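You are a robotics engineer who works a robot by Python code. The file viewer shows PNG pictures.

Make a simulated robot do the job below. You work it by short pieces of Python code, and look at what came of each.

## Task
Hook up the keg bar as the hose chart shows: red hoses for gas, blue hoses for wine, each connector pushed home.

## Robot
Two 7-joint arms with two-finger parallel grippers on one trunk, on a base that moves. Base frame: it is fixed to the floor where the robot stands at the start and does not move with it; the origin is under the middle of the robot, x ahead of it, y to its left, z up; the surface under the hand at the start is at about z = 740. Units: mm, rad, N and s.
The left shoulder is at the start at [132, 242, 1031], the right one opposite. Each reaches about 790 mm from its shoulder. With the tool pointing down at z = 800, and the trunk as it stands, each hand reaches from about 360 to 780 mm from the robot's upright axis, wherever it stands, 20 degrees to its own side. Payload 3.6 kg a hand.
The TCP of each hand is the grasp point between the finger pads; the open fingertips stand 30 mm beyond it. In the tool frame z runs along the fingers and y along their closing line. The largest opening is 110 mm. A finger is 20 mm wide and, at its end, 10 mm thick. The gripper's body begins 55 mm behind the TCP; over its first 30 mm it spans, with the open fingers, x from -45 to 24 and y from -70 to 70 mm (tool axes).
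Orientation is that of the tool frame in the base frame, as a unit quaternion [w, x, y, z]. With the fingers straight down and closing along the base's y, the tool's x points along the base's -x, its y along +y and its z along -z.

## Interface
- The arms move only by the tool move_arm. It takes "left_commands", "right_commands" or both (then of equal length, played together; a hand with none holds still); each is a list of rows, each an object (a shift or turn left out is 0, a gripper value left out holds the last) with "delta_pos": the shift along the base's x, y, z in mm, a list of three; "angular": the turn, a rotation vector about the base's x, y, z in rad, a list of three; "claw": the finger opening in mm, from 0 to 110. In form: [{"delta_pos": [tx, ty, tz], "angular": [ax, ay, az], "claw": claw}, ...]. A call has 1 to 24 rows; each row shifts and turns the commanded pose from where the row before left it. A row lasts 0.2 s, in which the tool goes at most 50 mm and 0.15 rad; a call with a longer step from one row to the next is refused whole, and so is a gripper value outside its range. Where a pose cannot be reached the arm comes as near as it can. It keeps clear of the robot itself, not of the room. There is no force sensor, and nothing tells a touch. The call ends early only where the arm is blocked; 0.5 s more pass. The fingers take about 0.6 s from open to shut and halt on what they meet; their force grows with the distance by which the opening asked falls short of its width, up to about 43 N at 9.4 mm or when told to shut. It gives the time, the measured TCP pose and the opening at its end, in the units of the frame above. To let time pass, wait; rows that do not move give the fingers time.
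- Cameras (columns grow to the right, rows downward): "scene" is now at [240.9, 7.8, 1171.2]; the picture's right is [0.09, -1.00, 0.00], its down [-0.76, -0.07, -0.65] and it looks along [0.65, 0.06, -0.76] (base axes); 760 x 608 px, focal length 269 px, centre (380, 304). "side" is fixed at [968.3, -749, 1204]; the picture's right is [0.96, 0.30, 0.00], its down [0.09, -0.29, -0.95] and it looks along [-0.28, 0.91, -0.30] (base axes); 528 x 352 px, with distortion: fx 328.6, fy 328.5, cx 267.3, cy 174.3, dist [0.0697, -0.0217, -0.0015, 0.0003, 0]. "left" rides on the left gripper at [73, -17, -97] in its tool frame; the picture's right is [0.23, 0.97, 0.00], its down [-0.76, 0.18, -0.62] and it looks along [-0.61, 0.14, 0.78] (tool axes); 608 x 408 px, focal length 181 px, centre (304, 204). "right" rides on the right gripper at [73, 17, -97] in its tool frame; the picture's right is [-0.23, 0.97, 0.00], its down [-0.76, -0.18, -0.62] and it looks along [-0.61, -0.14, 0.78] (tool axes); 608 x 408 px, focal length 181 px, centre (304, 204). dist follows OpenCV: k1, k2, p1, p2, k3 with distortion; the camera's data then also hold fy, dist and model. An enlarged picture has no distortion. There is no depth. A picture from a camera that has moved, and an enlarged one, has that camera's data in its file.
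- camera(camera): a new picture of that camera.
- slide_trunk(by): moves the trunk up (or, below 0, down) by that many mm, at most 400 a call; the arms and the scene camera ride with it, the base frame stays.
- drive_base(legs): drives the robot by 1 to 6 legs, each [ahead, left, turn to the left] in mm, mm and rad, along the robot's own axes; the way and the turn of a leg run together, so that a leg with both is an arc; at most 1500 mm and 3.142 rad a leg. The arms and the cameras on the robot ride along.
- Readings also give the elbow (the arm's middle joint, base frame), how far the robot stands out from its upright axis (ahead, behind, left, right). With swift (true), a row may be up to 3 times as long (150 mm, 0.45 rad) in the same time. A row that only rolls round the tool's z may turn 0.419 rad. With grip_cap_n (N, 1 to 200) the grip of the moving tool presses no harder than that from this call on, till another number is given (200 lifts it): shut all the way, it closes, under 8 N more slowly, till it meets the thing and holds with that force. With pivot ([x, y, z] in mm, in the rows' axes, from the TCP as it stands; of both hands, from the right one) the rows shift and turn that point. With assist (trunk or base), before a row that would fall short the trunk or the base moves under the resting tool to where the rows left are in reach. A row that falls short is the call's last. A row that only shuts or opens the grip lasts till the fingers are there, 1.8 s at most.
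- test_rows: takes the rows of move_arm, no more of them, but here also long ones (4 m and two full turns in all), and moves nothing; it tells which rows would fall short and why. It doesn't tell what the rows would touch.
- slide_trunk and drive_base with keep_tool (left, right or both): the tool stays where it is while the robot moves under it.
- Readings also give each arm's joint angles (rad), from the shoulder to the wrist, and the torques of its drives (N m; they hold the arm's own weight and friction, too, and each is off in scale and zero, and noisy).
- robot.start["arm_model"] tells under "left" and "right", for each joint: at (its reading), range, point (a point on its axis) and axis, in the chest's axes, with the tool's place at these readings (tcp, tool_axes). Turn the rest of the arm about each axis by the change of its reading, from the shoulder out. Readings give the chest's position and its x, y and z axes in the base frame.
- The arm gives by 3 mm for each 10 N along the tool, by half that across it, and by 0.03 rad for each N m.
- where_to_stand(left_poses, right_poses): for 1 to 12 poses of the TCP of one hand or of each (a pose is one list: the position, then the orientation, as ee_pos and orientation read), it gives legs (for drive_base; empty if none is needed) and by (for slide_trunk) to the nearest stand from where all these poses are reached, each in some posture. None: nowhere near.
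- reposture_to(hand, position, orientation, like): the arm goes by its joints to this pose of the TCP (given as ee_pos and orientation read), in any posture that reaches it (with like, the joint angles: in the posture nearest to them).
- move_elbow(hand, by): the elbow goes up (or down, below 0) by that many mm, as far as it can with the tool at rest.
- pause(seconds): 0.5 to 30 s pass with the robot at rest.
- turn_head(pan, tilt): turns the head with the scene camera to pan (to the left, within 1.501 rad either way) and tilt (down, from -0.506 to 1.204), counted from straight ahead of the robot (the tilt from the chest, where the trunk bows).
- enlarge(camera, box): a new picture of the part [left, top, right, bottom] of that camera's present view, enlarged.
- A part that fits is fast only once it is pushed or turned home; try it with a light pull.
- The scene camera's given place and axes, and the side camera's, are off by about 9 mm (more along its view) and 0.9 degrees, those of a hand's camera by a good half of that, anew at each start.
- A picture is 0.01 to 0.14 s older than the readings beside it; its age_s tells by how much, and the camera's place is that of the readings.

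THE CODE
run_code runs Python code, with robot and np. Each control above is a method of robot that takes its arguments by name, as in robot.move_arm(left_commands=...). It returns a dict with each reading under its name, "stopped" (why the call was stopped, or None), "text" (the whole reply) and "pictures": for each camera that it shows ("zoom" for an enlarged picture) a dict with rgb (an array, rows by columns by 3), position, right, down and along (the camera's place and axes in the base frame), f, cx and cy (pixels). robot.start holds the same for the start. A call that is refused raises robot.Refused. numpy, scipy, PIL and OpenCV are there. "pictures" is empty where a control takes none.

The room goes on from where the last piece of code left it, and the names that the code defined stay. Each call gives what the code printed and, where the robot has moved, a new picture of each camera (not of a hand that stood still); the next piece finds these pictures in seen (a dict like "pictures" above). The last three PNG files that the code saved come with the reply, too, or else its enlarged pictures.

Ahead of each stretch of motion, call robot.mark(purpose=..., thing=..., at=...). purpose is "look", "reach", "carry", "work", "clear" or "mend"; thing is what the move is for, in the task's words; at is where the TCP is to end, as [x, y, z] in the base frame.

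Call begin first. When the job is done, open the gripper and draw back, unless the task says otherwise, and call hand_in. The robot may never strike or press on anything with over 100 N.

Request:
begin()

```text
The code runs in /workdir/runs/start0.
time: 0.0
left_ee_pos: [323.4, 130.5, 1184.6]
left_orientation: [0.0, -0.001, 1.0, 0.0]
left_gripper_width: 109.8
left_joint angles: [2.74, 0.576, -1.3, 1.843, -1.644, 2.569, -2.601]
left_joint torques: [8.61, -0.86, 4.26, -4.27, 0.05, -0.04, -0.01]
left_elbow: [307.0, 389.5, 1242.8]
right_ee_pos: [330.3, -105.5, 1185.1]
right_orientation: [-0.001, -0.001, 1.0, 0.001]
right_gripper_width: 110.0
right_joint angles: [2.761, 0.504, -1.349, 1.787, -1.599, 2.492, -2.56]
right_joint torques: [9.39, -0.29, 3.75, -4.38, 0.05, 0.01, -0.01]
right_elbow: [310.9, -367.8, 1252.7]
trunk travel left (down, up): [-150.0, 613.0]
robot x, y, heading: [2.7, 2.5, 0.003]
stands out: [390.0, 273.0, 456.0, 433.0]
chest position: [113.0, -0.1, 1035.9]
chest axes: [[0.9497, 0.0, -0.3131], [0.0, 1.0, 0.0], [0.3131, 0.0, 0.9497]]
head pan, tilt: [0.091, 0.864]
at 0 s; pictures: scene, right, left, side
```

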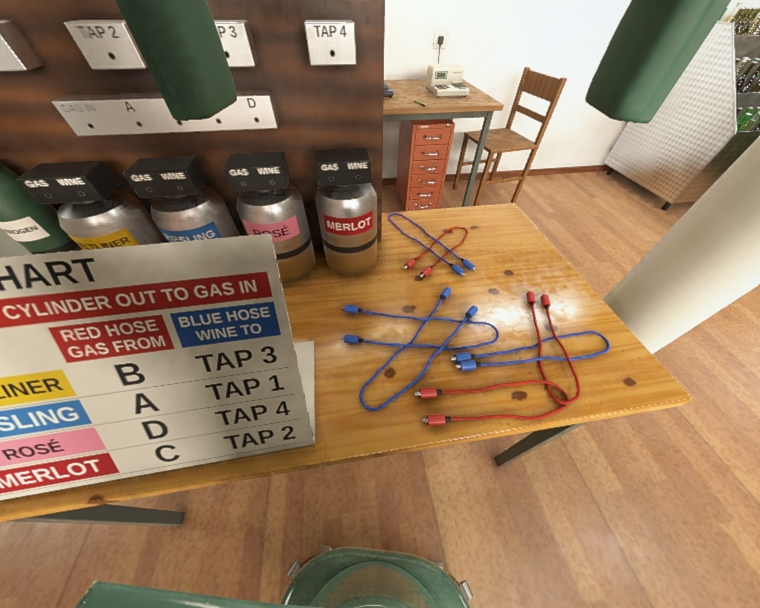

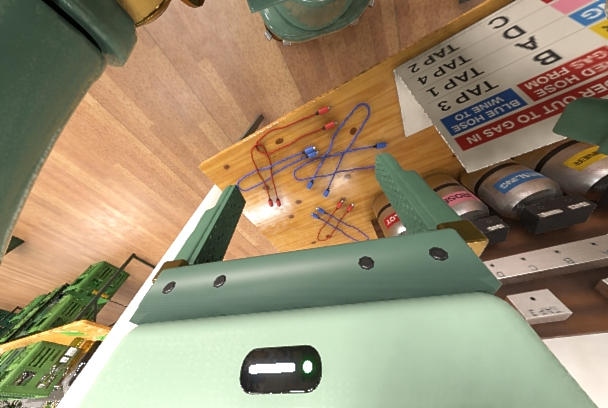

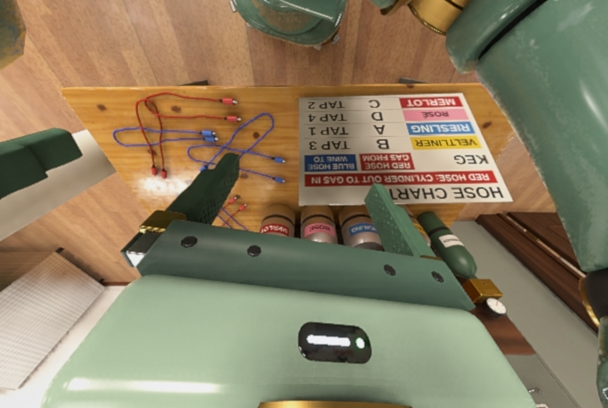

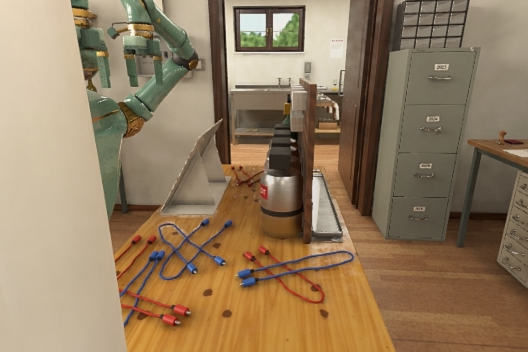

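```python
import numpy as np, json
from PIL import Image
print(robot.start.keys())
for k,v in robot.start.items():
    if k not in('pictures','text'): print(k, v)
for c,p in robot.start['pictures'].items():
    print(c,{k:(v if k!='rgb' else v.shape) for k,v in p.items()})
r=robot.enlarge(camera='scene',box=[0,0,400,320])
r=robot.enlarge(camera='scene',box=[320,190,640,446])
r=robot.enlarge(camera='left',box=[280,70,550,290])
```

```text
dict_keys(['stopped', 'text', 'time', 'left_ee_pos', 'left_orientation', 'left_gripper_width', 'left_joint angles', 'left_joint torques', 'left_elbow', 'right_ee_pos', 'right_orientation', 'right_gripper_width', 'right_joint angles', 'right_joint torques', 'right_elbow', 'trunk travel left (down, up)', 'robot x, y, heading', 'stands out', 'chest position', 'chest axes', 'head pan, tilt', 'pictures', 'arm_model'])
stopped None
time 0.0
left_ee_pos [323.4, 130.5, 1184.6]
left_orientation [0.0, -0.001, 1.0, 0.0]
left_gripper_width 109.8
left_joint angles [2.74, 0.576, -1.3, 1.843, -1.644, 2.569, -2.601]
left_joint torques [8.61, -0.86, 4.26, -4.27, 0.05, -0.04, -0.01]
left_elbow [307.0, 389.5, 1242.8]
right_ee_pos [330.3, -105.5, 1185.1]
right_orientation [-0.001, -0.001, 1.0, 0.001]
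right_gripper_width 110.0
right_joint angles [2.761, 0.504, -1.349, 1.787, -1.599, 2.492, -2.56]
right_joint torques [9.39, -0.29, 3.75, -4.38, 0.05, 0.01, -0.01]
right_elbow [310.9, -367.8, 1252.7]
trunk travel left (down, up) [-150.0, 613.0]
robot x, y, heading [2.7, 2.5, 0.003]
stands out [390.0, 273.0, 456.0, 433.0]
chest position [113.0, -0.1, 1035.9]
chest axes [[0.9497, 0.0, -0.3131], [0.0, 1.0, 0.0], [0.3131, 0.0, 0.9497]]
head pan, tilt [0.091, 0.864]
arm_model {'left': {'at': [2.74017, 0.57683, -1.30114, 1.84342, -1.64358, 2.56947, -2.60002], 'range': [[-1.15192, 2.96706], [-0.40143, 2.56563], [-2.56563, 2.56563], [0.03491, 2.51327], [-2.86234, 2.86234], [-2.86234, 2.86234], [-3.00197, 3.00197]], 'point': [[19.3, 173.7, 0.1], [19.3, 241.7, 0.1], [49.9, 292.7, 72.4], [120.2, 388.3, 258.1], [117.4, 312.0, 317.4], [92.6, 130.9, 387.6], [109.8, 130.9, 335.3]], 'axis': [[0.0, -1.0, 0.0], [-0.9207, 0.0, 0.3903], [-0.3271, -0.5454, -0.7717], [0.9441, -0.2233, -0.2424], [0.1268, 0.9249, -0.3584], [0.2667, 0.7424, 0.6146], [-0.3129, -0.0002, 0.9498]], 'slides': [False, False, False, False, False, False, False], 'tcp': [152.0, 130.9, 207.1], 'tool_axes': [[-0.9498, -0.0011, -0.3129], [-0.0011, 1.0, -0.0002], [0.3129, 0.0002, -0.9498]]}, 'right': {'at': [2.76094, 0.50492, -1.34931, 1.78722, -1.5989, 2.49163, -2.56057], 'range': [[-1.15192, 2.96706], [-0.40143, 2.56563], [-2.56563, 2.56563], [0.03491, 2.51327], [-2.86234, 2.86234], [-2.86234, 2.86234], [-3.00197, 3.00197]], 'point': [[19.3, -173.7, 0.1], [19.3, -241.7, 0.1], [49.7, -287.0, 76.2], [119.8, -367.8, 268.8], [119.8, -289.8, 325.9], [100.6, -106.1, 391.2], [117.8, -106.1, 338.9]], 'axis': [[0.0, -1.0, 0.0], [0.9286, 0.0, -0.371], [0.3247, -0.4838, 0.8127], [-0.9454, -0.1922, 0.2632], [-0.0979, 0.9378, 0.3331], [-0.295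, 0.724, -0.6235], [0.3128, 0.0003, -0.9498]], 'slides': [False, False, False, False, False, False, False], 'tcp': [160.1, -106.1, 210.7], 'tool_axes': [[-0.9498, 0.0, -0.3128], [-0.0001, 1.0, 0.0003], [0.3128, 0.0003, -0.9498]]}}
scene {'position': array([ 240.9,    7.8, 1171.2]), 'right': array([ 0.0899, -0.9959,  0.    ]), 'down': array([-0.7577, -0.0684, -0.649 ]), 'along': array([ 0.6464,  0.0584, -0.7608]), 'f': 268.7, 'cx': 380.0, 'cy': 304.0, 'age_s': 0.025, 'rgb': (608, 760, 3)}
right {'position': array([ 258.7,  -88.3, 1284.1]), 'right': array([ 2.264e-01,  9.740e-01, -1.000e-04]), 'down': array([ 0.7621, -0.1771,  0.6227]), 'along': array([ 0.6065, -0.141 , -0.7825]), 'f': 181.2, 'cx': 304.0, 'cy': 204.0, 'age_s': 0.045, 'rgb': (408, 608, 3)}
left {'position': array([ 250. ,  113.2, 1282.7]), 'right': array([-2.297e-01,  9.733e-01, -4.000e-04]), 'down': array([0.7613, 0.1799, 0.623 ]), 'along': array([ 0.6064,  0.1428, -0.7822]), 'f': 181.2, 'cx': 304.0, 'cy': 204.0, 'age_s': 0.05, 'rgb': (408, 608, 3)}
side {'position': array([ 968.3, -749. , 1204. ]), 'right': array([0.9551, 0.2962, 0.    ]), 'down': array([ 0.0899, -0.29  , -0.9528]), 'along': array([-0.2822,  0.91  , -0.3036]), 'f': 328.6, 'cx': 267.3, 'cy': 174.3, 'fy': 328.5, 'dist': array([ 0.0697, -0.0217, -0.0015,  0.0003,  0.    ]), 'model': 'radial', 'age_s': 0.027, 'rgb': (352, 528, 3)}
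at 0 s; pictures: 002_zoom.png, 003_zoom.png, 004_zoom.png
```

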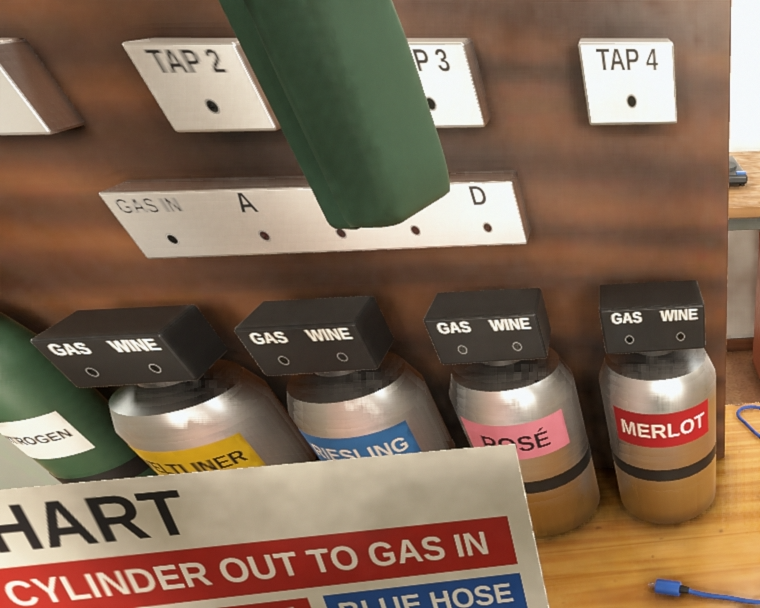

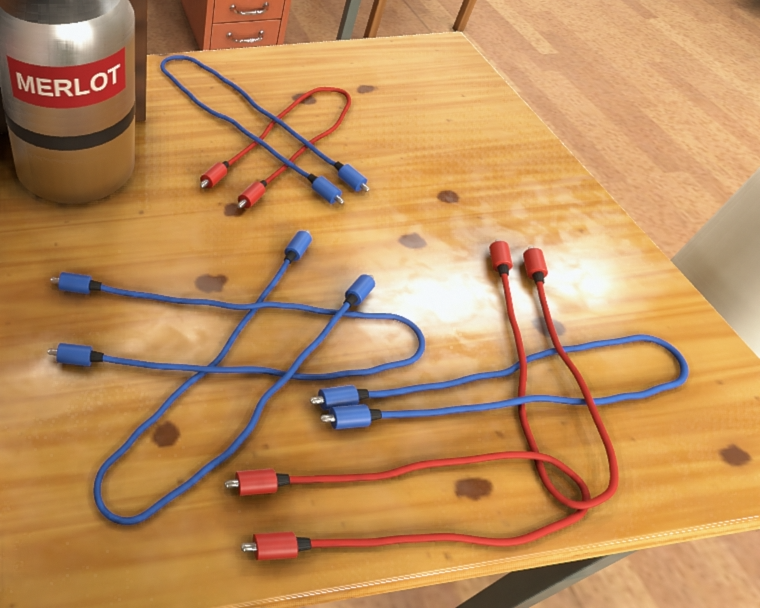

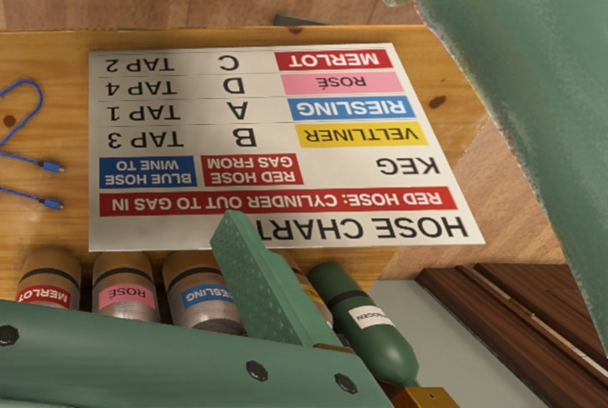

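```python
r=robot.enlarge(camera='side',box=[150,70,390,230])
r=robot.enlarge(camera='side',box=[100,180,370,352])
r=robot.enlarge(camera='side',box=[210,140,300,200])
```

```text
at 0 s; pictures: 005_zoom.png, 006_zoom.png, 007_zoom.png
```

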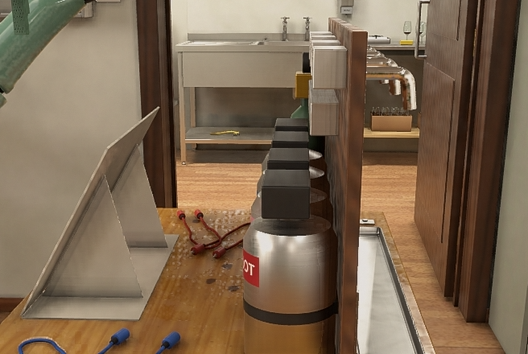

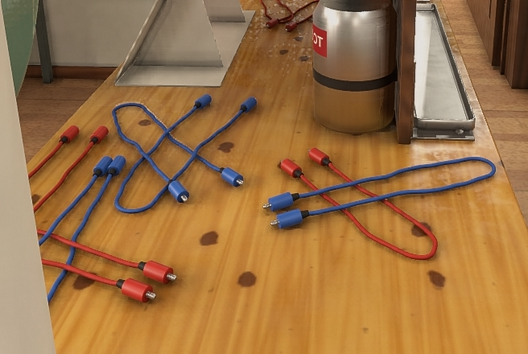

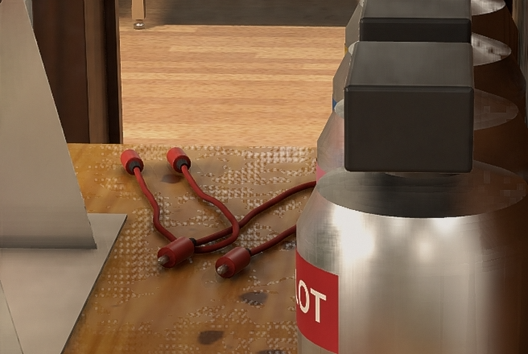

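```python
import cv2
from scipy.spatial.transform import Rotation as Rot
np.set_printoptions(precision=1,suppress=True,linewidth=150)
def ray(p,u,v):
    if 'dist' in p and p.get('dist') is not None:
        K=np.array([[p['f'],0,p['cx']],[0,p.get('fy',p['f']),p['cy']],[0,0,1.]])
        x,y=cv2.undistortPoints(np.array([[[u,v]]],float),K,np.array(p['dist']))[0,0]
    else:
        x,y=(u-p['cx'])/p['f'],(v-p['cy'])/p['f']
    d=x*np.array(p['right'])+y*np.array(p['down'])+np.array(p['along'])
    return np.array(p['position'],float),d/np.linalg.norm(d)
def hit(p,u,v,val=740,ax=2):
    o,d=ray(p,u,v); return o+d*(val-o[ax])/d[ax]
def proj(p,X):
    X=np.asarray(X,float)-np.array(p['position'])
    c=np.array([X@np.array(p['right']),X@np.array(p['down']),X@np.array(p['along'])])
    x,y=c[0]/c[2],c[1]/c[2]
    if 'dist' in p and p.get('dist') is not None:
        k1,k2,p1,p2,k3=p['dist']; r2=x*x+y*y; s=1+k1*r2+k2*r2*r2+k3*r2**3
        x,y=x*s+2*p1*x*y+p2*(r2+2*x*x), y*s+p1*(r2+2*y*y)+2*p2*x*y
        return np.array([p['cx']+p['f']*x,p['cy']+p.get('fy',p['f'])*y])
    return np.array([p['cx']+p['f']*x,p['cy']+p['f']*y])
def tri(obs):
    A=np.zeros((3,3));b=np.zeros(3);rs=[]
    for p,u,v in obs:
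        o,d=ray(p,u,v);M=np.eye(3)-np.outer(d,d);A+=M;b+=M@o;rs.append((o,M))
    X=np.linalg.solve(A,b)
    return X,[round(float(np.linalg.norm(M@(X-o))),1) for o,M in rs]
S0=robot.start['pictures']
sc=S0['scene'];sd=S0['side']
for n,(u,v) in dict(tblFR=(690,401),tblBR=(514,204),tblF=(0,521),chartFR=(315,443),blueA1=(352,309),blueA2=(352,339),redN1=(426,393),redN2=(434,419),redfar=(410,264),merlotbase=(351,275)).items():
    print(n,hit(sc,u,v,740))
# side/scene pairs
def z5(u,v): return (150+u*240/528,70+v*160/352)
def z6(u,v): return (100+u*270/528,180+v*172/336)
print('blue',tri([(sc,352,309),(sd,*z6(249,104))]))
print('blue',tri([(sc,352,339),(sd,*z6(203,101))]))
print('red',tri([(sc,531,298),(sd,*z6(158,272))]))
print('red',tri([(sc,410,264),(sd,*z6(320,156))]))
print('chart top corner',tri([(sc,272,236),(sd,*z5(106,146))]))
print('merlot head', tri([(sc,318,186),(sd,*z5(261,219))]), tri([(sc,371,184),(sd,*z5(261,219))]))
print('tap4', tri([(sc,356,64),(sd,*z5(313,88))]))
for uv in [(131,158),(178,158),(176,252),(234,262)]:
    print(hit(sd,210+uv[0]*90/528,140+uv[1]*60/352,750))
```

```text
tblFR [ 447.4 -475.5  740. ]
tblBR [1049.1 -335.   740. ]
tblF [209.8 481.5 740. ]
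chartFR [332.4 111.6 740. ]
blueA1 [588.4  97.6 740. ]
blueA2 [515.5  86.  740. ]
redN1 [422.4 -51.7 740. ]
redN2 [382.1 -63.2 740. ]
redfar [740.3 -19.9 740. ]
merlotbase [689.4 116.  740. ]
blue (array([586.5,  92.2, 728.7]), [10.8, 10.8])
blue (array([513.2,  80.4, 728.1]), [10.8, 10.8])
red (array([ 651.8, -285.4,  737.2]), [4.7, 4.7])
red (array([739.5, -24.7, 732. ]), [8.1, 8.1])
chart top corner (array([ 468.1,  143.1, 1005.1]), [2.6, 2.6])
merlot head (array([697.6, 155.9, 930.8]), [13.3, 13.3]) (array([718.1,  67.8, 943.9]), [1.6, 1.6])
tap4 (array([ 774.3,   92.7, 1100.7]), [3.0, 3.0])
[347.8 674.5 750. ]
[385.2 686.1 750. ]
[472.2 463.4 750. ]
[519.3 455.5 750. ]
at 0 s; pictures: none, as the robot has not moved
```

```python
import time,os
def Z(cam,box):
    r=robot.enlarge(camera=cam,box=[int(b) for b in box]); return r['pictures']['zoom']
z1=Z('scene',[400,340,526,441])
z2=Z('side',[150,285,238,344])
z3=Z('scene',[280,110,406,211])
print({k:v for k,v in z1.items() if k!='rgb'})
print({k:v for k,v in z2.items() if k!='rgb'})
```

```text
{'position': array([ 240.9,    7.8, 1171.2]), 'right': array([ 0.1, -1. ,  0. ]), 'down': array([-0.8, -0.1, -0.6]), 'along': array([ 0.6,  0.1, -0.8]), 'f': 1617.3, 'cx': -119.6, 'cy': -216.7, 'age_s': 0.025}
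{'position': array([ 968.3, -749. , 1204. ]), 'right': array([1. , 0.3, 0. ]), 'down': array([ 0.1, -0.3, -1. ]), 'along': array([-0.3,  0.9, -0.3]), 'f': 1997.9, 'cx': 703.6, 'cy': -664.0, 'age_s': 0.027}
at 0 s; pictures: 008_zoom.png, 009_zoom.png, 010_zoom.png
```

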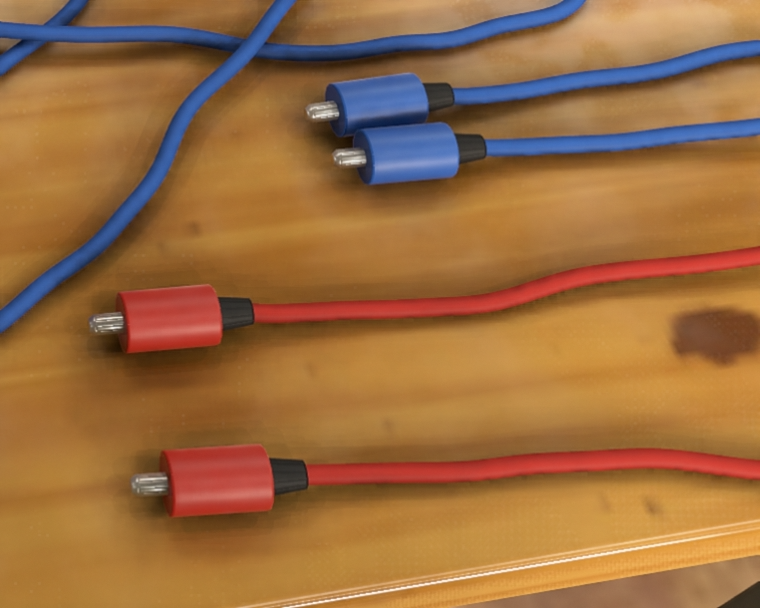

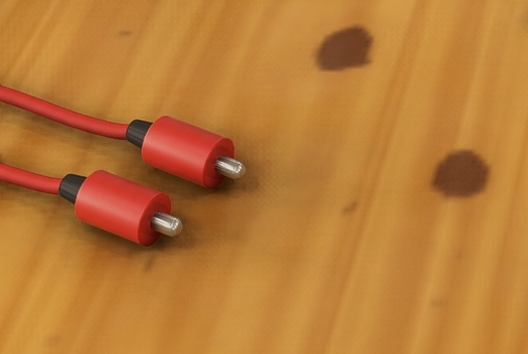

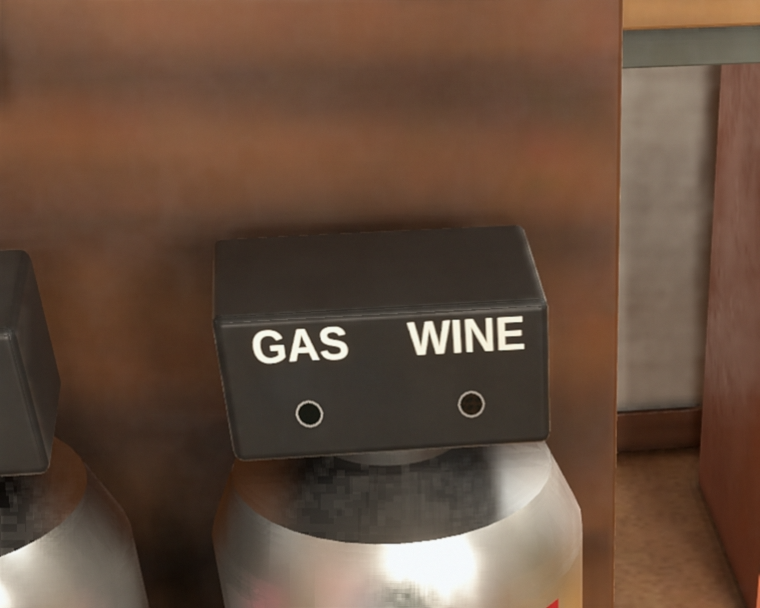

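```python
robot.mark(purpose='look',thing='keg bar panel and cylinder',at=[323,130,1185])
r=robot.turn_head(pan=0.62,tilt=0.5)
print(r['text'])
S1=robot.camera(camera='scene')['pictures']['scene']
print({k:(np.round(v,4).tolist()) for k,v in S1.items() if k!='rgb'})
```

```text
time: 1.4
left_ee_pos: [323.7, 130.4, 1184.7]
left_orientation: [-0.001, -0.001, 1.0, 0.0]
left_gripper_width: 109.8
left_joint angles: [2.74, 0.576, -1.302, 1.841, -1.644, 2.569, -2.602]
left_joint torques: [8.74, -1.1, 4.08, -4.28, 0.11, -0.03, 0.0]
left_elbow: [307.0, 389.5, 1242.8]
right_ee_pos: [330.0, -105.6, 1184.7]
right_orientation: [-0.001, -0.001, 1.0, 0.001]
right_gripper_width: 110.0
right_joint angles: [2.759, 0.506, -1.347, 1.789, -1.597, 2.491, -2.559]
right_joint torques: [9.44, -0.28, 3.61, -4.34, 0.06, 0.0, 0.0]
right_elbow: [310.9, -367.8, 1252.7]
trunk travel left (down, up): [-150.0, 613.0]
robot x, y, heading: [2.7, 2.5, 0.003]
stands out: [390.0, 273.0, 455.0, 434.0]
chest position: [113.0, -0.1, 1035.9]
chest axes: [[0.9497, 0.0, -0.3131], [0.0, 1.0, 0.0], [0.3131, 0.0, 0.9497]]
head pan, tilt: [0.62, 0.501]
{'position': [238.8, 59.4, 1205.8], 'right': [0.5802, -0.8145, -0.0003], 'down': [-0.3911, -0.2783, -0.8773], 'along': [0.7144, 0.5091, -0.48], 'f': 268.7, 'cx': 380.0, 'cy': 304.0, 'age_s': 0.044}
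at 1 s; pictures: scene, side
```

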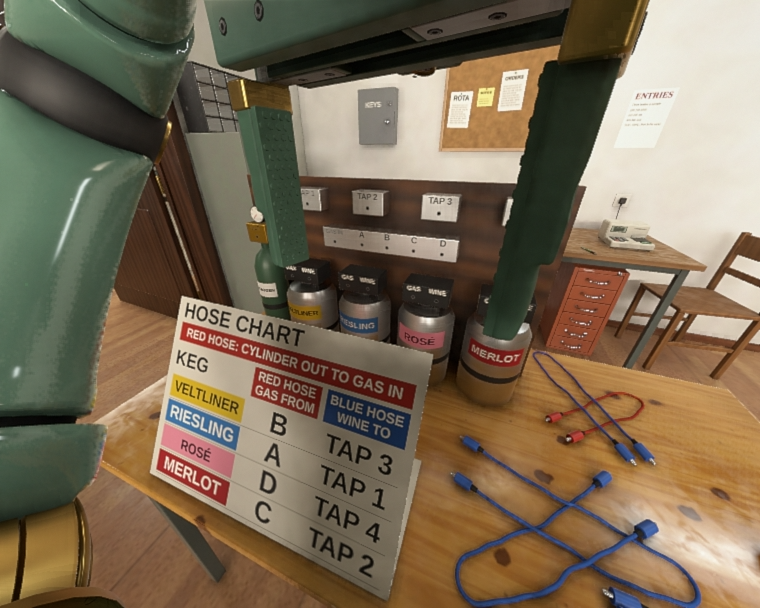

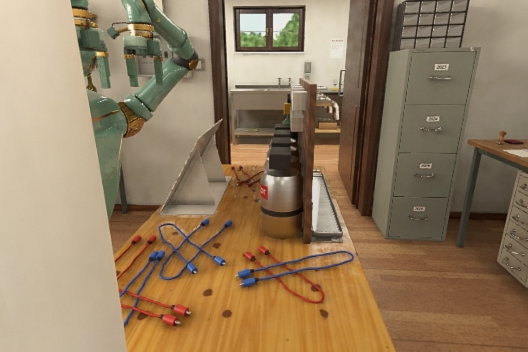

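```python
z4=Z('scene',[235,185,361,286])
z5_=Z('scene',[345,180,471,281])
z6_=Z('scene',[335,255,461,356])
```

```text
at 1 s; pictures: 014_zoom.png, 015_zoom.png, 016_zoom.png
```

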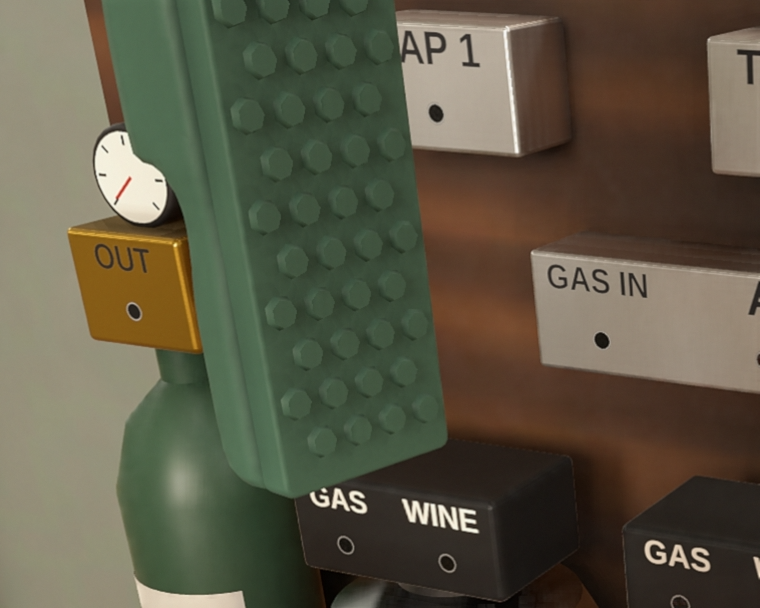

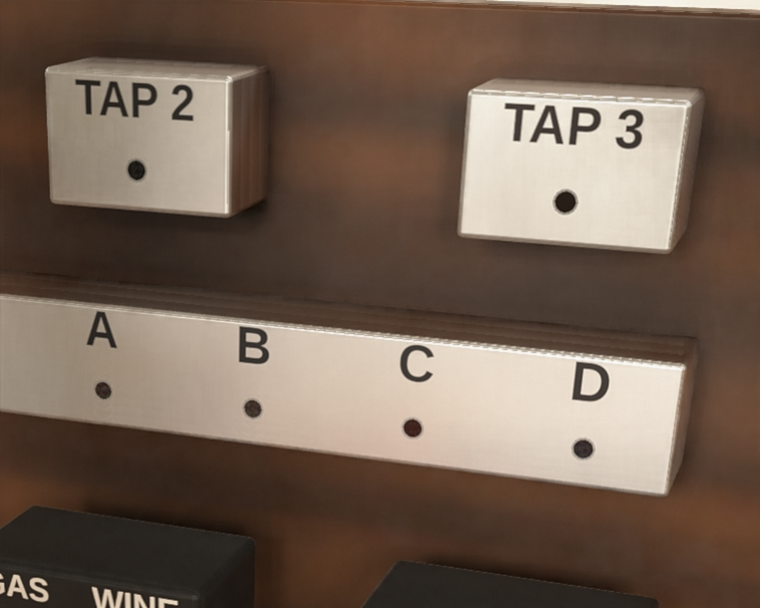

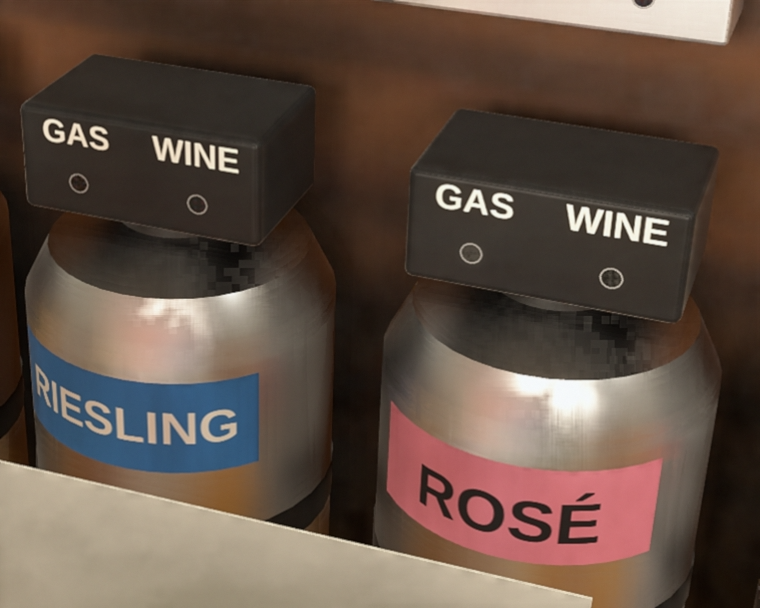

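```python
z7=Z('right',[460,170,608,340])
z8=Z('right',[230,90,390,250])
z9=Z('left',[100,80,300,240])
print({k:(np.round(v,4).tolist()) for k,v in z7.items() if k!='rgb'})
```

```text
{'position': [258.4, -88.4, 1283.7], 'right': [0.2264, 0.974, -0.0002], 'down': [0.7625, -0.1771, 0.6222], 'along': [0.6061, -0.141, -0.7829], 'f': 434.8, 'cx': -121.6, 'cy': 81.6, 'age_s': 0.031}
at 1 s; pictures: 017_zoom.png, 018_zoom.png, 019_zoom.png
```

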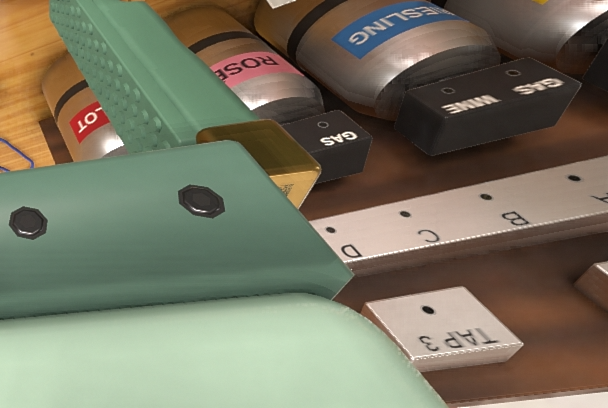

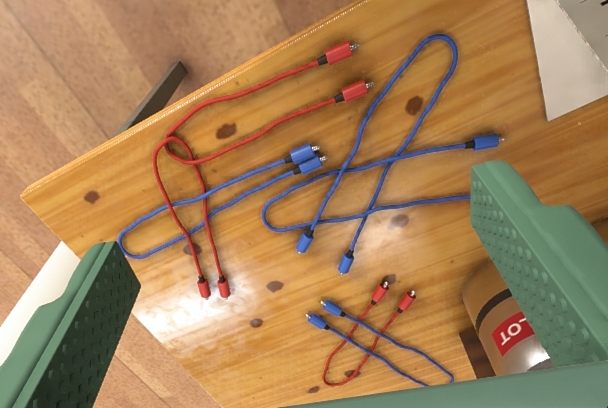

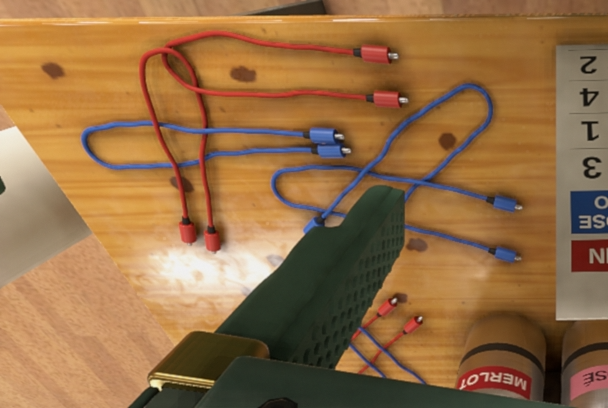

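```python
from scipy.optimize import least_squares
def camR(p): 
    M=np.array([p['right'],p['down'],p['along']],float).T
    U,_,Vt=np.linalg.svd(M); return U@Vt
def corr(p,c):
    R=camR(p); q=dict(p)
    q['position']=np.array(p['position'],float)+R@c[:3]
    R2=R@Rot.from_rotvec(c[3:6]).as_matrix()
    q['right'],q['down'],q['along']=R2[:,0],R2[:,1],R2[:,2]
    return q
def sub(p,box,W):
    s=W/(box[2]-box[0]); q={k:v for k,v in p.items() if k not in('rgb','dist','fy')}
    q['f']=p['f']*s;q['cx']=(p['cx']-box[0])*s;q['cy']=(p['cy']-box[1])*s; return q
zA=Z('side',[100,180,370,352])
zs1=sub(sc,[0,0,400,320],760); zs2=sub(sc,[320,190,640,446],760)
OBS=[]
def add(cam,p,d,sig=1.0):
    for n,uv in d.items(): OBS.append((cam,{k:v for k,v in p.items() if k!='rgb'},n,np.array(uv,float),sig))
add('scene',z3,dict(MerG=(309,414),MerW=(471,404)),1.5)
add('scene',z4,dict(OUT=(134,311),T1=(436,113),IN=(602,340),VelG=(346,545),VelW=(447,563)),1.5)
add('scene',z5_,dict(T2=(136,170),T3=(565,201),A=(103,390),B=(253,408),C=(413,428),D=(583,448)),1.5)
add('scene',z6_,dict(RieG=(79,183),RieW=(197,204),RosG=(471,253),RosW=(611,278)),1.5)
add('right',z7,dict(D=(331,230),C=(405,214),B=(487,197),A=(574,178),T3=(429,310),RosG=(323,125),RieW=(450,90),RieG=(513,73)))
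add('scene',zs1,dict(T2=(212,105),T3=(432,103),T4=(631,101),IN=(172,239),A=(264,235),C=(415,230),D=(487,227),VelG=(92,372),VelW=(154,368),RieG=(283,361),RieW=(342,357),RosG=(462,350),RosW=(516,346),MerG=(629,340),MerW=(681,336)))
add('scene',zs2,dict(A1=(74,283),A2=(74,354),B1=(299,245),B2=(361,290),C1=(339,396),C2=(351,417),D1=(257,482),D2=(276,546),E1=(501,255),E2=(535,263),F1=(327,190),F2=(352,178),G1=(214,176),G2=(253,194)),1.5)
add('right',z8,dict(D2=(338,52),D1=(355,91),C2=(301,153),C1=(310,165),A2=(486,142),B2=(304,242),B1=(345,265),E2=(204,289),E1=(223,288),F1=(333,309),F2=(317,322),G2=(379,293),G1=(406,301)),1.5)
add('left',z9,dict(D2=(374,54),D1=(386,99),C2=(322,136),C1=(329,151),A2=(504,204),A1=(505,255),E2=(188,232),E1=(213,241),G2=(387,307),G1=(413,324)),1.5)
add('side',zA,dict(B2=(178,191),B1=(232,177),A2=(203,101),A1=(249,104),F1=(281,201),F2=(289,218),G2=(291,168),G1=(319,156),C2=(102,166),C1=(117,165),D2=(69,134),D1=(99,134),E1=(158,272),E2=(136,291)),1.5)
SOCK=dict(keg=['MerW','MerG','RosW','RosG','RieW','RieG','VelW','VelG'],man=['D','C','B','A','IN'],tap=['T4','T3','T2','T1'],cyl=['OUT'])
CON=['A1','A2','B1','B2','C1','C2','D1','D2','E1','E2','F1','F2','G1','G2']
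cams=['scene','right','left','side']
socks=sum(SOCK.values(),[])
def unpack(x):
    C={c:x[6*i:6*i+6]*np.array([1,1,1,.001,.001,.001]) for i,c in enumerate(cams)}
    k=24;th=x[k];k+=1;P={};L={}
    u=np.array([np.cos(th),np.sin(th),0]);v=np.array([-np.sin(th),np.cos(th),0])
    for g,ns in SOCK.items():
        U,Zz=x[k],x[k+1];k+=2
        for n in ns:
            P[n]=U*u+x[k]*v+np.array([0,0,Zz]);L[n]=np.array([U,x[k],Zz]);k+=1
    zc=x[k];k+=1
    for n in CON:
        P[n]=np.array([x[k],x[k+1],zc]);L[n]=np.array([P[n]@u,P[n]@v,zc]);k+=2
    return C,th,P,L
x0=[0]*24+[.235]
for g,ns in SOCK.items():
    x0+=[dict(keg=715,man=750,tap=760,cyl=715)[g],dict(keg=955,man=1040,tap=1110,cyl=1040)[g]]+list(np.linspace(-80,350,len(ns)))
x0+=[749]+[500,-100]*len(CON)
def res(x):
    C,th,P,L=unpack(x);r=[]
    for cam,p,n,uv,s in OBS: r+=list((proj(corr(p,C[cam]),P[n])-uv)/s)
    for i,c in enumerate(cams):
        s=1 if c in('scene','side') else .55
        r+=list(x[6*i:6*i+3]/(np.array([4,4,8])*s))+list(x[6*i+3:6*i+6]/(9*s))
    r.append((L['OUT'][0]-L['MerG'][0])/10); r.append((P['A1'][2]-749)/5)
    return np.array(r)
sol=least_squares(res,np.array(x0,float),loss='soft_l1')
CAL,TH,PW,PL=unpack(sol.x)
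print('rms',np.sqrt(np.mean(sol.fun**2)),'th',np.degrees(TH))
for c in cams: print(c,CAL[c][:3],np.degrees(CAL[c][3:]).round(2).tolist())
for n in PW: print(n,PW[n],PL[n])
```

```text
rms 0.3697093031141082 th 13.553199623059063
scene [-6.8 -0.8 -9.2] [0.05, 0.45, -0.15]
right [-0.2  0.   0.5] [-0.18, -0.09, -0.05]
left [ 0.6 -0.  -5.6] [-0.06, -0.27, 0.09]
side [1.2 1.2 2.3] [0.11, 0.05, 0.09]
MerW [713.3  93.2 961.1] [715.2 -76.6 961.1]
MerG [702.1 139.6 961.1] [715.2 -28.8 961.1]
RosW [678.2 238.6 961.1] [715.2  73.  961.1]
RosG [667.1 284.6 961.1] [715.2 120.4 961.1]
RieW [643.2 383.6 961.1] [715.2 222.2 961.1]
RieG [632.1 429.7 961.1] [715.2 269.6 961.1]
VelW [608.3 528.7 961.1] [715.2 371.4 961.1]
VelG [597.2 574.7 961.1] [715.2 418.8 961.1]
D [ 734.4  261.2 1037.7] [ 775.2   81.8 1037.7]
C [ 720.5  319.  1037.7] [ 775.2  141.2 1037.7]
B [ 706.5  377.3 1037.7] [ 775.2  201.3 1037.7]
A [ 692.5  435.3 1037.7] [ 775.2  260.9 1037.7]
IN [ 676.1  503.1 1037.7] [ 775.2  330.7 1037.7]
T4 [ 766.5  131.  1117.2] [ 775.9  -52.3 1117.2]
T3 [ 731.6  275.7 1117.2] [ 775.9   96.6 1117.2]
T2 [ 696.5  421.2 1117.2] [ 775.9  246.3 1117.2]
T1 [ 661.5  566.6 1117.2] [ 775.9  395.8 1117.2]
OUT [ 577.3  657.  1045.9] [ 715.2  503.4 1045.9]
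A1 [580.4 100.3 750.9] [587.7 -38.5 750.9]
A2 [507.8  89.  750.9] [514.5 -32.4 750.9]
B1 [644.3 -97.8 750.9] [ 603.5 -246.1  750.9]
B2 [ 595.2 -146.8  750.9] [ 544.3 -282.2  750.9]
C1 [ 489.  -116.8  750.9] [ 448.  -228.2  750.9]
C2 [ 472.2 -123.8  750.9] [ 430.1 -231.   750.9]
D1 [416.3 -52.5 750.9] [ 392.4 -148.6  750.9]
D2 [374.6 -63.7 750.9] [ 349.2 -149.7  750.9]
E1 [ 647.5 -278.7  750.9] [ 564.1 -422.7  750.9]
E2 [ 641.  -307.2  750.9] [ 551.2 -448.8  750.9]
F1 [ 722.  -129.7  750.9] [ 671.5 -295.3  750.9]
F2 [ 742.5 -157.4  750.9] [ 684.9 -327.   750.9]
G1 [732.5 -18.4 750.9] [ 707.8 -189.6  750.9]
G2 [708.1 -56.8 750.9] [ 675.1 -221.1  750.9]
at 1 s; pictures: 020_zoom.png
```

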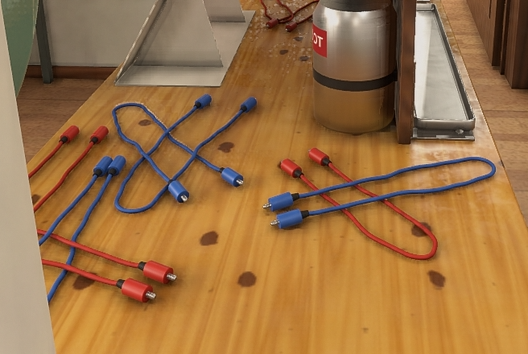

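```python
from PIL import ImageDraw
uu=np.array([np.cos(TH),np.sin(TH),0]);vv=np.array([-np.sin(TH),np.cos(TH),0]);ww=np.array([0,0,1.])
RT=np.array([uu,vv,ww]).T
def W(L): return RT@np.asarray(L,float)
def Lc(X): return RT.T@np.asarray(X,float)
def topdown(p,rgb,U0,U1,V0,V1,z,s=1.5):
    Hh,Ww=int((U1-U0)*s),int((V1-V0)*s)
    Ug=U1-np.arange(Hh)/s;Vg=V1-np.arange(Ww)/s
    X=Ug[:,None,None]*uu+Vg[None,:,None]*vv+z*ww-np.array(p['position'])
    c=X@camR(p)
    mx=(p['cx']+p['f']*c[...,0]/c[...,2]).astype('f4');my=(p['cy']+p['f']*c[...,1]/c[...,2]).astype('f4')
    im=Image.fromarray(cv2.remap(np.ascontiguousarray(rgb),mx,my,cv2.INTER_CUBIC));d=ImageDraw.Draw(im)
    for U in range(int(np.ceil(U0/100)*100),int(U1),100):
        d.line([(0,(U1-U)*s),(Ww,(U1-U)*s)],fill=(0,0,0));d.text((2,(U1-U)*s),str(U),fill=(255,255,255))
    for V in range(int(np.ceil(V0/100)*100),int(V1),100):
        d.line([((V1-V)*s,0),((V1-V)*s,Hh)],fill=(0,0,0));d.text(((V1-V)*s,2),str(V),fill=(255,255,255))
    return im
print(os.listdir('.'))
rgb=np.array(Image.open('003_zoom.png').convert('RGB'))
p=corr(zs2,CAL['scene'])
topdown(p,rgb,290,960,-600,60,745).save('map.png')
paths=dict(A=[(100,287),(200,303),(290,306),(400,318),(418,332),(421,352),(400,366),(310,377),(270,370),(200,368),(102,358)],
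B=[(288,260),(262,297),(215,363),(165,405),(103,468),(98,500),(115,519),(140,518),(185,480),(240,440),(265,397),(310,350),(347,303)],
C=[(368,393),(450,383),(520,362),(580,346),(650,338),(678,352),(685,378),(660,390),(590,402),(520,400),(450,411),(380,414)],
D=[(290,479),(385,475),(420,465),(530,455),(570,470),(586,495),(575,517),(510,542),(450,538),(380,543),(310,544)],
E=[(504,272),(510,310),(523,360),(521,415),(540,470),(555,495),(580,504),(605,497),(614,475),(595,415),(580,378),(556,342),(539,282)],
F=[(313,178),(275,153),(230,122),(205,109),(165,74),(166,60),(190,57),(235,88),(270,116),(310,145),(338,166)],
G=[(227,164),(260,140),(280,115),(315,92),(340,90),(349,100),(335,127),(305,147),(266,183)])
for n,pp in paths.items():
    X=np.array([hit(p,u,v,745) for u,v in pp]);print(n,np.linalg.norm(np.diff(X,axis=0),axis=1).sum().round())
scc=corr(sc,CAL['scene']);s1c=corr(S1,CAL['scene']);sdc=corr(sd,CAL['side']);lc=corr(S0['left'],CAL['left'])
print('chart TR',Lc(tri([(scc,272,236),(sdc,*z5(106,146)),(s1c,432,354),(lc,299,206)])[0]))
X,e=tri([(s1c,181,297),(lc,513,202),(sdc,*z5(160,106))]);print('chart TL',Lc(X),e)
print('chart BR',Lc(hit(scc,315,443,742)),'BL',Lc(hit(s1c,150,473,742)),'foot back R',Lc(hit(scc,313,341,742)),Lc(hit(sdc,*z5(140,320),742)),'foot back L',Lc(hit(sdc,*z5(178,235),742)))
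print('table',Lc(hit(scc,690,401,742)),Lc(hit(scc,514,204,742)),Lc(hit(s1c,104,467,742)),Lc(hit(sdc,240,165,742)))
for uv in [(131,158),(178,158),(176,252),(234,262)]:
    print(Lc(hit(sdc,210+uv[0]*90/528,140+uv[1]*60/352,751)))
```

```text
['now.json', '.link', '.new', '.mark', '.shown', 'printed.txt', 'pics']
Traceback (most recent call last):
  File "code9", line 20, in <module>
    rgb=np.array(Image.open('003_zoom.png').convert('RGB'))
                 ~~~~~~~~~~^^^^^^^^^^^^^^^^
FileNotFoundError: [Errno 2] No such file or directory: '003_zoom.png'
at 1 s; pictures: none, as the robot has not moved
```

```python
print(os.listdir('pics'))
rgb=np.array(Image.open('pics/003_zoom.png').convert('RGB'))
p=corr(zs2,CAL['scene'])
topdown(p,rgb,290,960,-600,60,745).save('map.png')
paths=dict(A=[(100,287),(200,303),(290,306),(400,318),(418,332),(421,352),(400,366),(310,377),(270,370),(200,368),(102,358)],
B=[(288,260),(262,297),(215,363),(165,405),(103,468),(98,500),(115,519),(140,518),(185,480),(240,440),(265,397),(310,350),(347,303)],
C=[(368,393),(450,383),(520,362),(580,346),(650,338),(678,352),(685,378),(660,390),(590,402),(520,400),(450,411),(380,414)],
D=[(290,479),(385,475),(420,465),(530,455),(570,470),(586,495),(575,517),(510,542),(450,538),(380,543),(310,544)],
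E=[(504,272),(510,310),(523,360),(521,415),(540,470),(555,495),(580,504),(605,497),(614,475),(595,415),(580,378),(556,342),(539,282)],
F=[(313,178),(275,153),(230,122),(205,109),(165,74),(166,60),(190,57),(235,88),(270,116),(310,145),(338,166)],
G=[(227,164),(260,140),(280,115),(315,92),(340,90),(349,100),(335,127),(305,147),(266,183)])
for n,pp in paths.items():
    X=np.array([hit(p,u,v,745) for u,v in pp]);print(n,np.linalg.norm(np.diff(X,axis=0),axis=1).sum().round())
scc=corr(sc,CAL['scene']);s1c=corr(S1,CAL['scene']);sdc=corr(sd,CAL['side']);lc=corr(S0['left'],CAL['left'])
print('chart TR',Lc(tri([(scc,272,236),(sdc,*z5(106,146)),(s1c,432,354),(lc,299,206)])[0]))
X,e=tri([(s1c,181,297),(lc,513,202),(sdc,*z5(160,106))]);print('chart TL',Lc(X),e)
print('chart BR',Lc(hit(scc,315,443,742)),'BL',Lc(hit(s1c,150,473,742)),'foot back R',Lc(hit(scc,313,341,742)),Lc(hit(sdc,*z5(140,320),742)),'foot back L',Lc(hit(sdc,*z5(178,235),742)))
print('table',Lc(hit(scc,690,401,742)),Lc(hit(scc,514,204,742)),Lc(hit(s1c,104,467,742)),Lc(hit(sdc,240,165,742)))
for uv in [(131,158),(178,158),(176,252),(234,262)]:
    print(Lc(hit(sdc,210+uv[0]*90/528,140+uv[1]*60/352,751)))
```

```text
['001_scene.png', '001_right.png', '007_zoom.json', '004_zoom.png', '008_zoom.png', '000_scene.png', '003_zoom.json', '013_scene.png', '017_zoom.json', '005_zoom.png', '000_left.json', '001_right.json', '000_left.png', '015_zoom.json', '002_zoom.json', '018_zoom.png', '000_scene.json', '013_right.json', '013_left.json', '013_side.json', '007_zoom.png', '001_side.png', '001_side.json', '010_zoom.json', '014_zoom.json', '013_scene.json', '008_zoom.json', '013_left.png', '009_zoom.png', '000_right.png', '014_zoom.png', '020_zoom.png', '016_zoom.json', '001_left.png', '016_zoom.png', '001_left.json', '018_zoom.json',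 '020_zoom.json', '006_zoom.json', '006_zoom.png', '004_zoom.json', '012_scene.png', '019_zoom.json', '000_side.json', '010_zoom.png', '003_zoom.png', '017_zoom.png', '009_zoom.json', '013_right.png', '002_zoom.png', '019_zoom.png', '013_side.png', '005_zoom.json', '015_zoom.png', '001_scene.json', '000_right.json', '000_side.png', '012_scene.json']
A 559.0
B 570.0
C 551.0
D 428.0
E 445.0
F 556.0
G 415.0
chart TR [ 491.8   38.1 1006.7]
chart TL [ 486.3  458.5 1005.1] [1.1, 2.0, 1.0]
chart BR [346.3  35.2 742. ] BL [337.3 458.7 742. ] foot back R [526.6  40.1 742. ] [525.6  35.2 742. ] foot back L [512.8 450.5 742. ]
table [ 319.3 -574.9  742. ] [ 950.7 -581.2  742. ] [314.7 542.2 742. ] [526.3 646.6 742. ]
[498.4 578.9 751. ]
[537.5 581.2 751. ]
[569.9 342.6 751. ]
[613.8 323.6 751. ]
at 1 s; pictures: map.png
```

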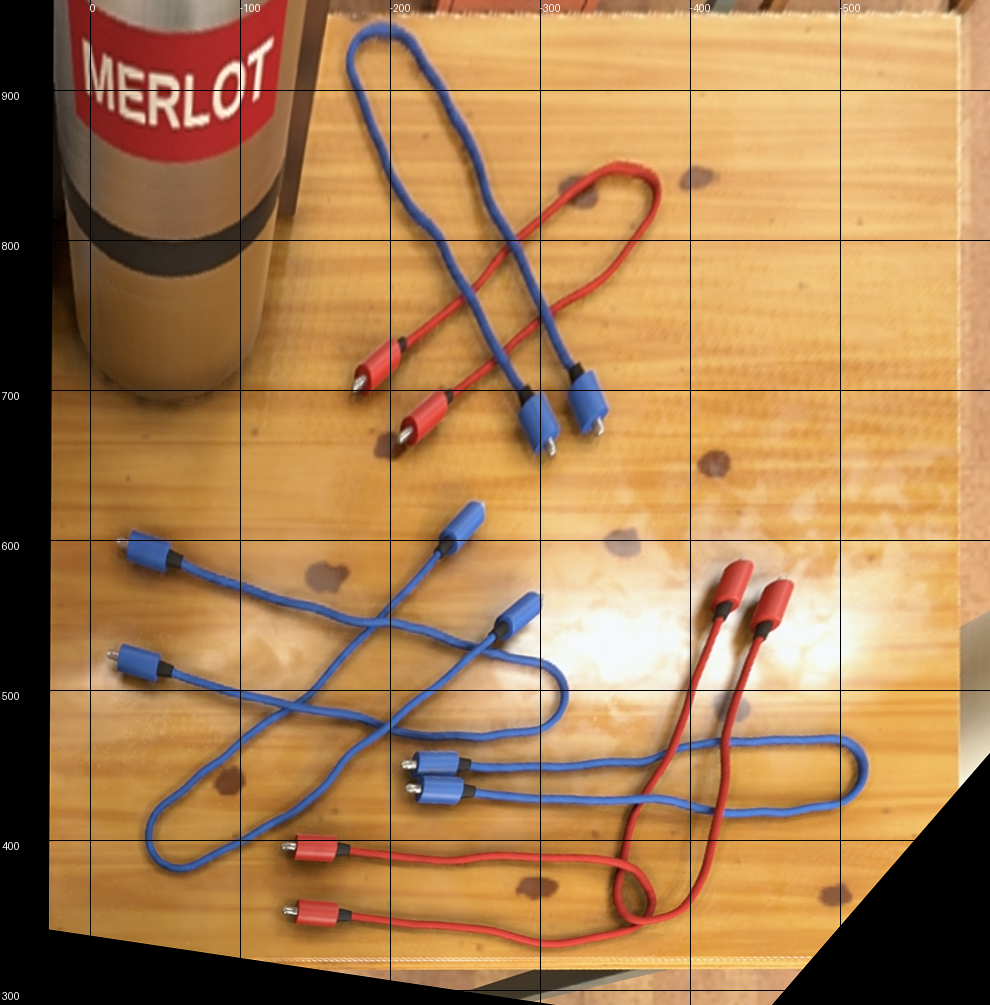

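```python
a=Z('left',[130,85,198,131])
b=Z('right',[240,130,308,176])
c=Z('scene',[500,460,700,608])
```

```text
at 1 s; pictures: 021_zoom.png, 022_zoom.png, 023_zoom.png
```

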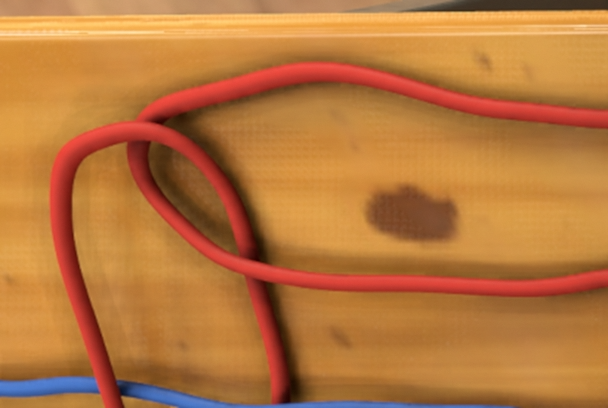

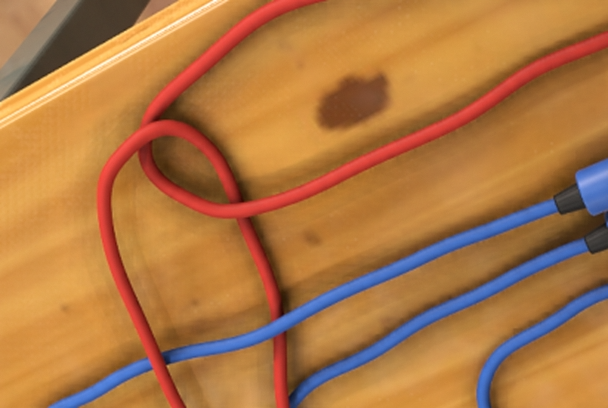

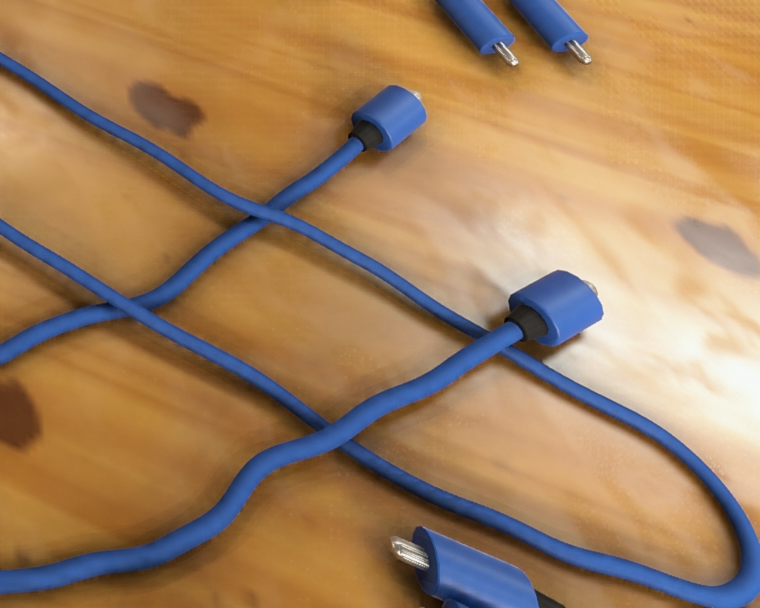

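```python
AM=robot.start['arm_model']
def fk(h,q,full=False):
    m=AM[h];R=np.eye(3);t=np.zeros(3);pts=[];axs=[]
    for i in range(7):
        a=np.array(m['axis'][i]);a=a/np.linalg.norm(a);p=np.array(m['point'][i])
        pts.append(R@p+t);axs.append(R@a)
        K=np.array([[0,-a[2],a[1]],[a[2],0,-a[0]],[-a[1],a[0],0]]);d=q[i]-m['at'][i]
        Ri=np.eye(3)+np.sin(d)*K+(1-np.cos(d))*K@K
        t=t+R@(p-Ri@p);R=R@Ri
    P=R@np.array(m['tcp'])+t;Rt=R@np.array(m['tool_axes']).T
    return (P,Rt,np.array(pts),np.array(axs)) if full else (P,Rt)
for h in AM:
    P,R,pts,axs=fk(h,AM[h]['at'],True)
    print(h,np.linalg.norm(np.diff(np.vstack([pts,P]),axis=0),axis=1))
    P,R,pts,axs=fk(h,np.zeros(7),True);print(pts,axs.round(2).tolist(),P,R.round(2).tolist())
def Rtool(yaw,al,roll=0):
    # yaw: pin direction in the table frame (deg); al: tilt (deg); roll about the pin
    y=np.radians(yaw)+TH;a=np.radians(al);d=np.array([np.cos(y),np.sin(y),0]);k=np.array([0,0,1.])
    z=np.sin(a)*d-np.cos(a)*k;x=-np.cos(a)*d-np.sin(a)*k
    return Rot.from_rotvec(d*np.radians(roll)).as_matrix()@np.array([x,np.cross(z,x),z]).T
def quat(R): q=Rot.from_matrix(R).as_quat();return [float(q[3]),float(q[0]),float(q[1]),float(q[2])]
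def Rq(q): return Rot.from_quat([q[1],q[2],q[3],q[0]]).as_matrix()
def pose(L,yaw,al): return [float(a) for a in W(L)]+quat(Rtool(yaw,al))
tests=dict(A=([pose([514,-46,775],77,30)],[pose([588,-52,775],77,30)]),
 plug=([pose([685,73,985],0,30),pose([600,73,1100],0,30)],[pose([745,-52,1141],0,30)]),
 F=(None,[pose([690,-320,775],-155,10)]),G=(None,[pose([685,-230,775],135,30)]),Gl=([pose([715,-200,775],135,30)],None),Fl=([pose([685,-290,775],-155,30)],None))
for n,(l,r_) in tests.items():
    kw={}
    if l:kw['left_poses']=l
    if r_:kw['right_poses']=r_
    o=robot.where_to_stand(**kw);print(n,o['text'])
```

```text
left [ 68.   93.6 220.4  96.7 195.8  55.1 135. ]
[[  19.3  173.7    0.1]
 [  19.3  241.7    0.1]
 [  19.4  241.6  -93.5]
 [  48.6  241.6 -311.9]
 [  19.6  241.6 -404.1]
 [  19.7  241.6 -600. ]
 [  19.7  241.6 -655. ]] [[0.0, -1.0, 0.0], [1.0, 0.0, 0.0], [-0.0, -0.0, 1.0], [0.0, -1.0, -0.0], [-0.0, -0.0, 1.0], [-0.0, -0.87, 0.5], [-0.0, -0.0, 1.0]] [  19.8  241.6 -790. ] [[-1.0, -0.0, 0.0], [-0.0, 1.0, 0.0], [-0.0, -0.0, -1.0]]
right [ 68.   93.6 220.3  96.7 195.9  55.1 135. ]
[[  19.3 -173.7    0.1]
 [  19.3 -241.7    0.1]
 [  19.4 -241.7  -93.5]
 [  48.6 -241.7 -311.9]
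 [  19.5 -241.7 -404.1]
 [  19.6 -241.7 -600. ]
 [  19.6 -241.7 -655. ]] [[0.0, -1.0, 0.0], [-1.0, 0.0, -0.0], [0.0, -0.0, -1.0], [0.0, -1.0, 0.0], [0.0, -0.0, -1.0], [0.0, -0.87, -0.5], [0.0, -0.0, -1.0]] [  19.8 -241.8 -790. ] [[-1.0, -0.0, 0.0], [-0.0, 1.0, -0.0], [-0.0, -0.0, -1.0]]
A legs: []
by: -100.0
plug legs: [[150.0, 150.0, 0.0]]
by: 100.0
F legs: [[150.0, 0.0, 0.0], [0.0, 0.0, 0.262]]
by: 0.0
G legs: [[150.0, 0.0, 0.0], [0.0, 0.0, 0.262]]
by: 0.0
Gl legs: [[225.0, -300.0, 0.0]]
by: 0.0
Fl legs: [[150.0, 0.0, 0.0], [0.0, 0.0, -0.524]]
by: 0.0
at 1 s; pictures: scene, side
```

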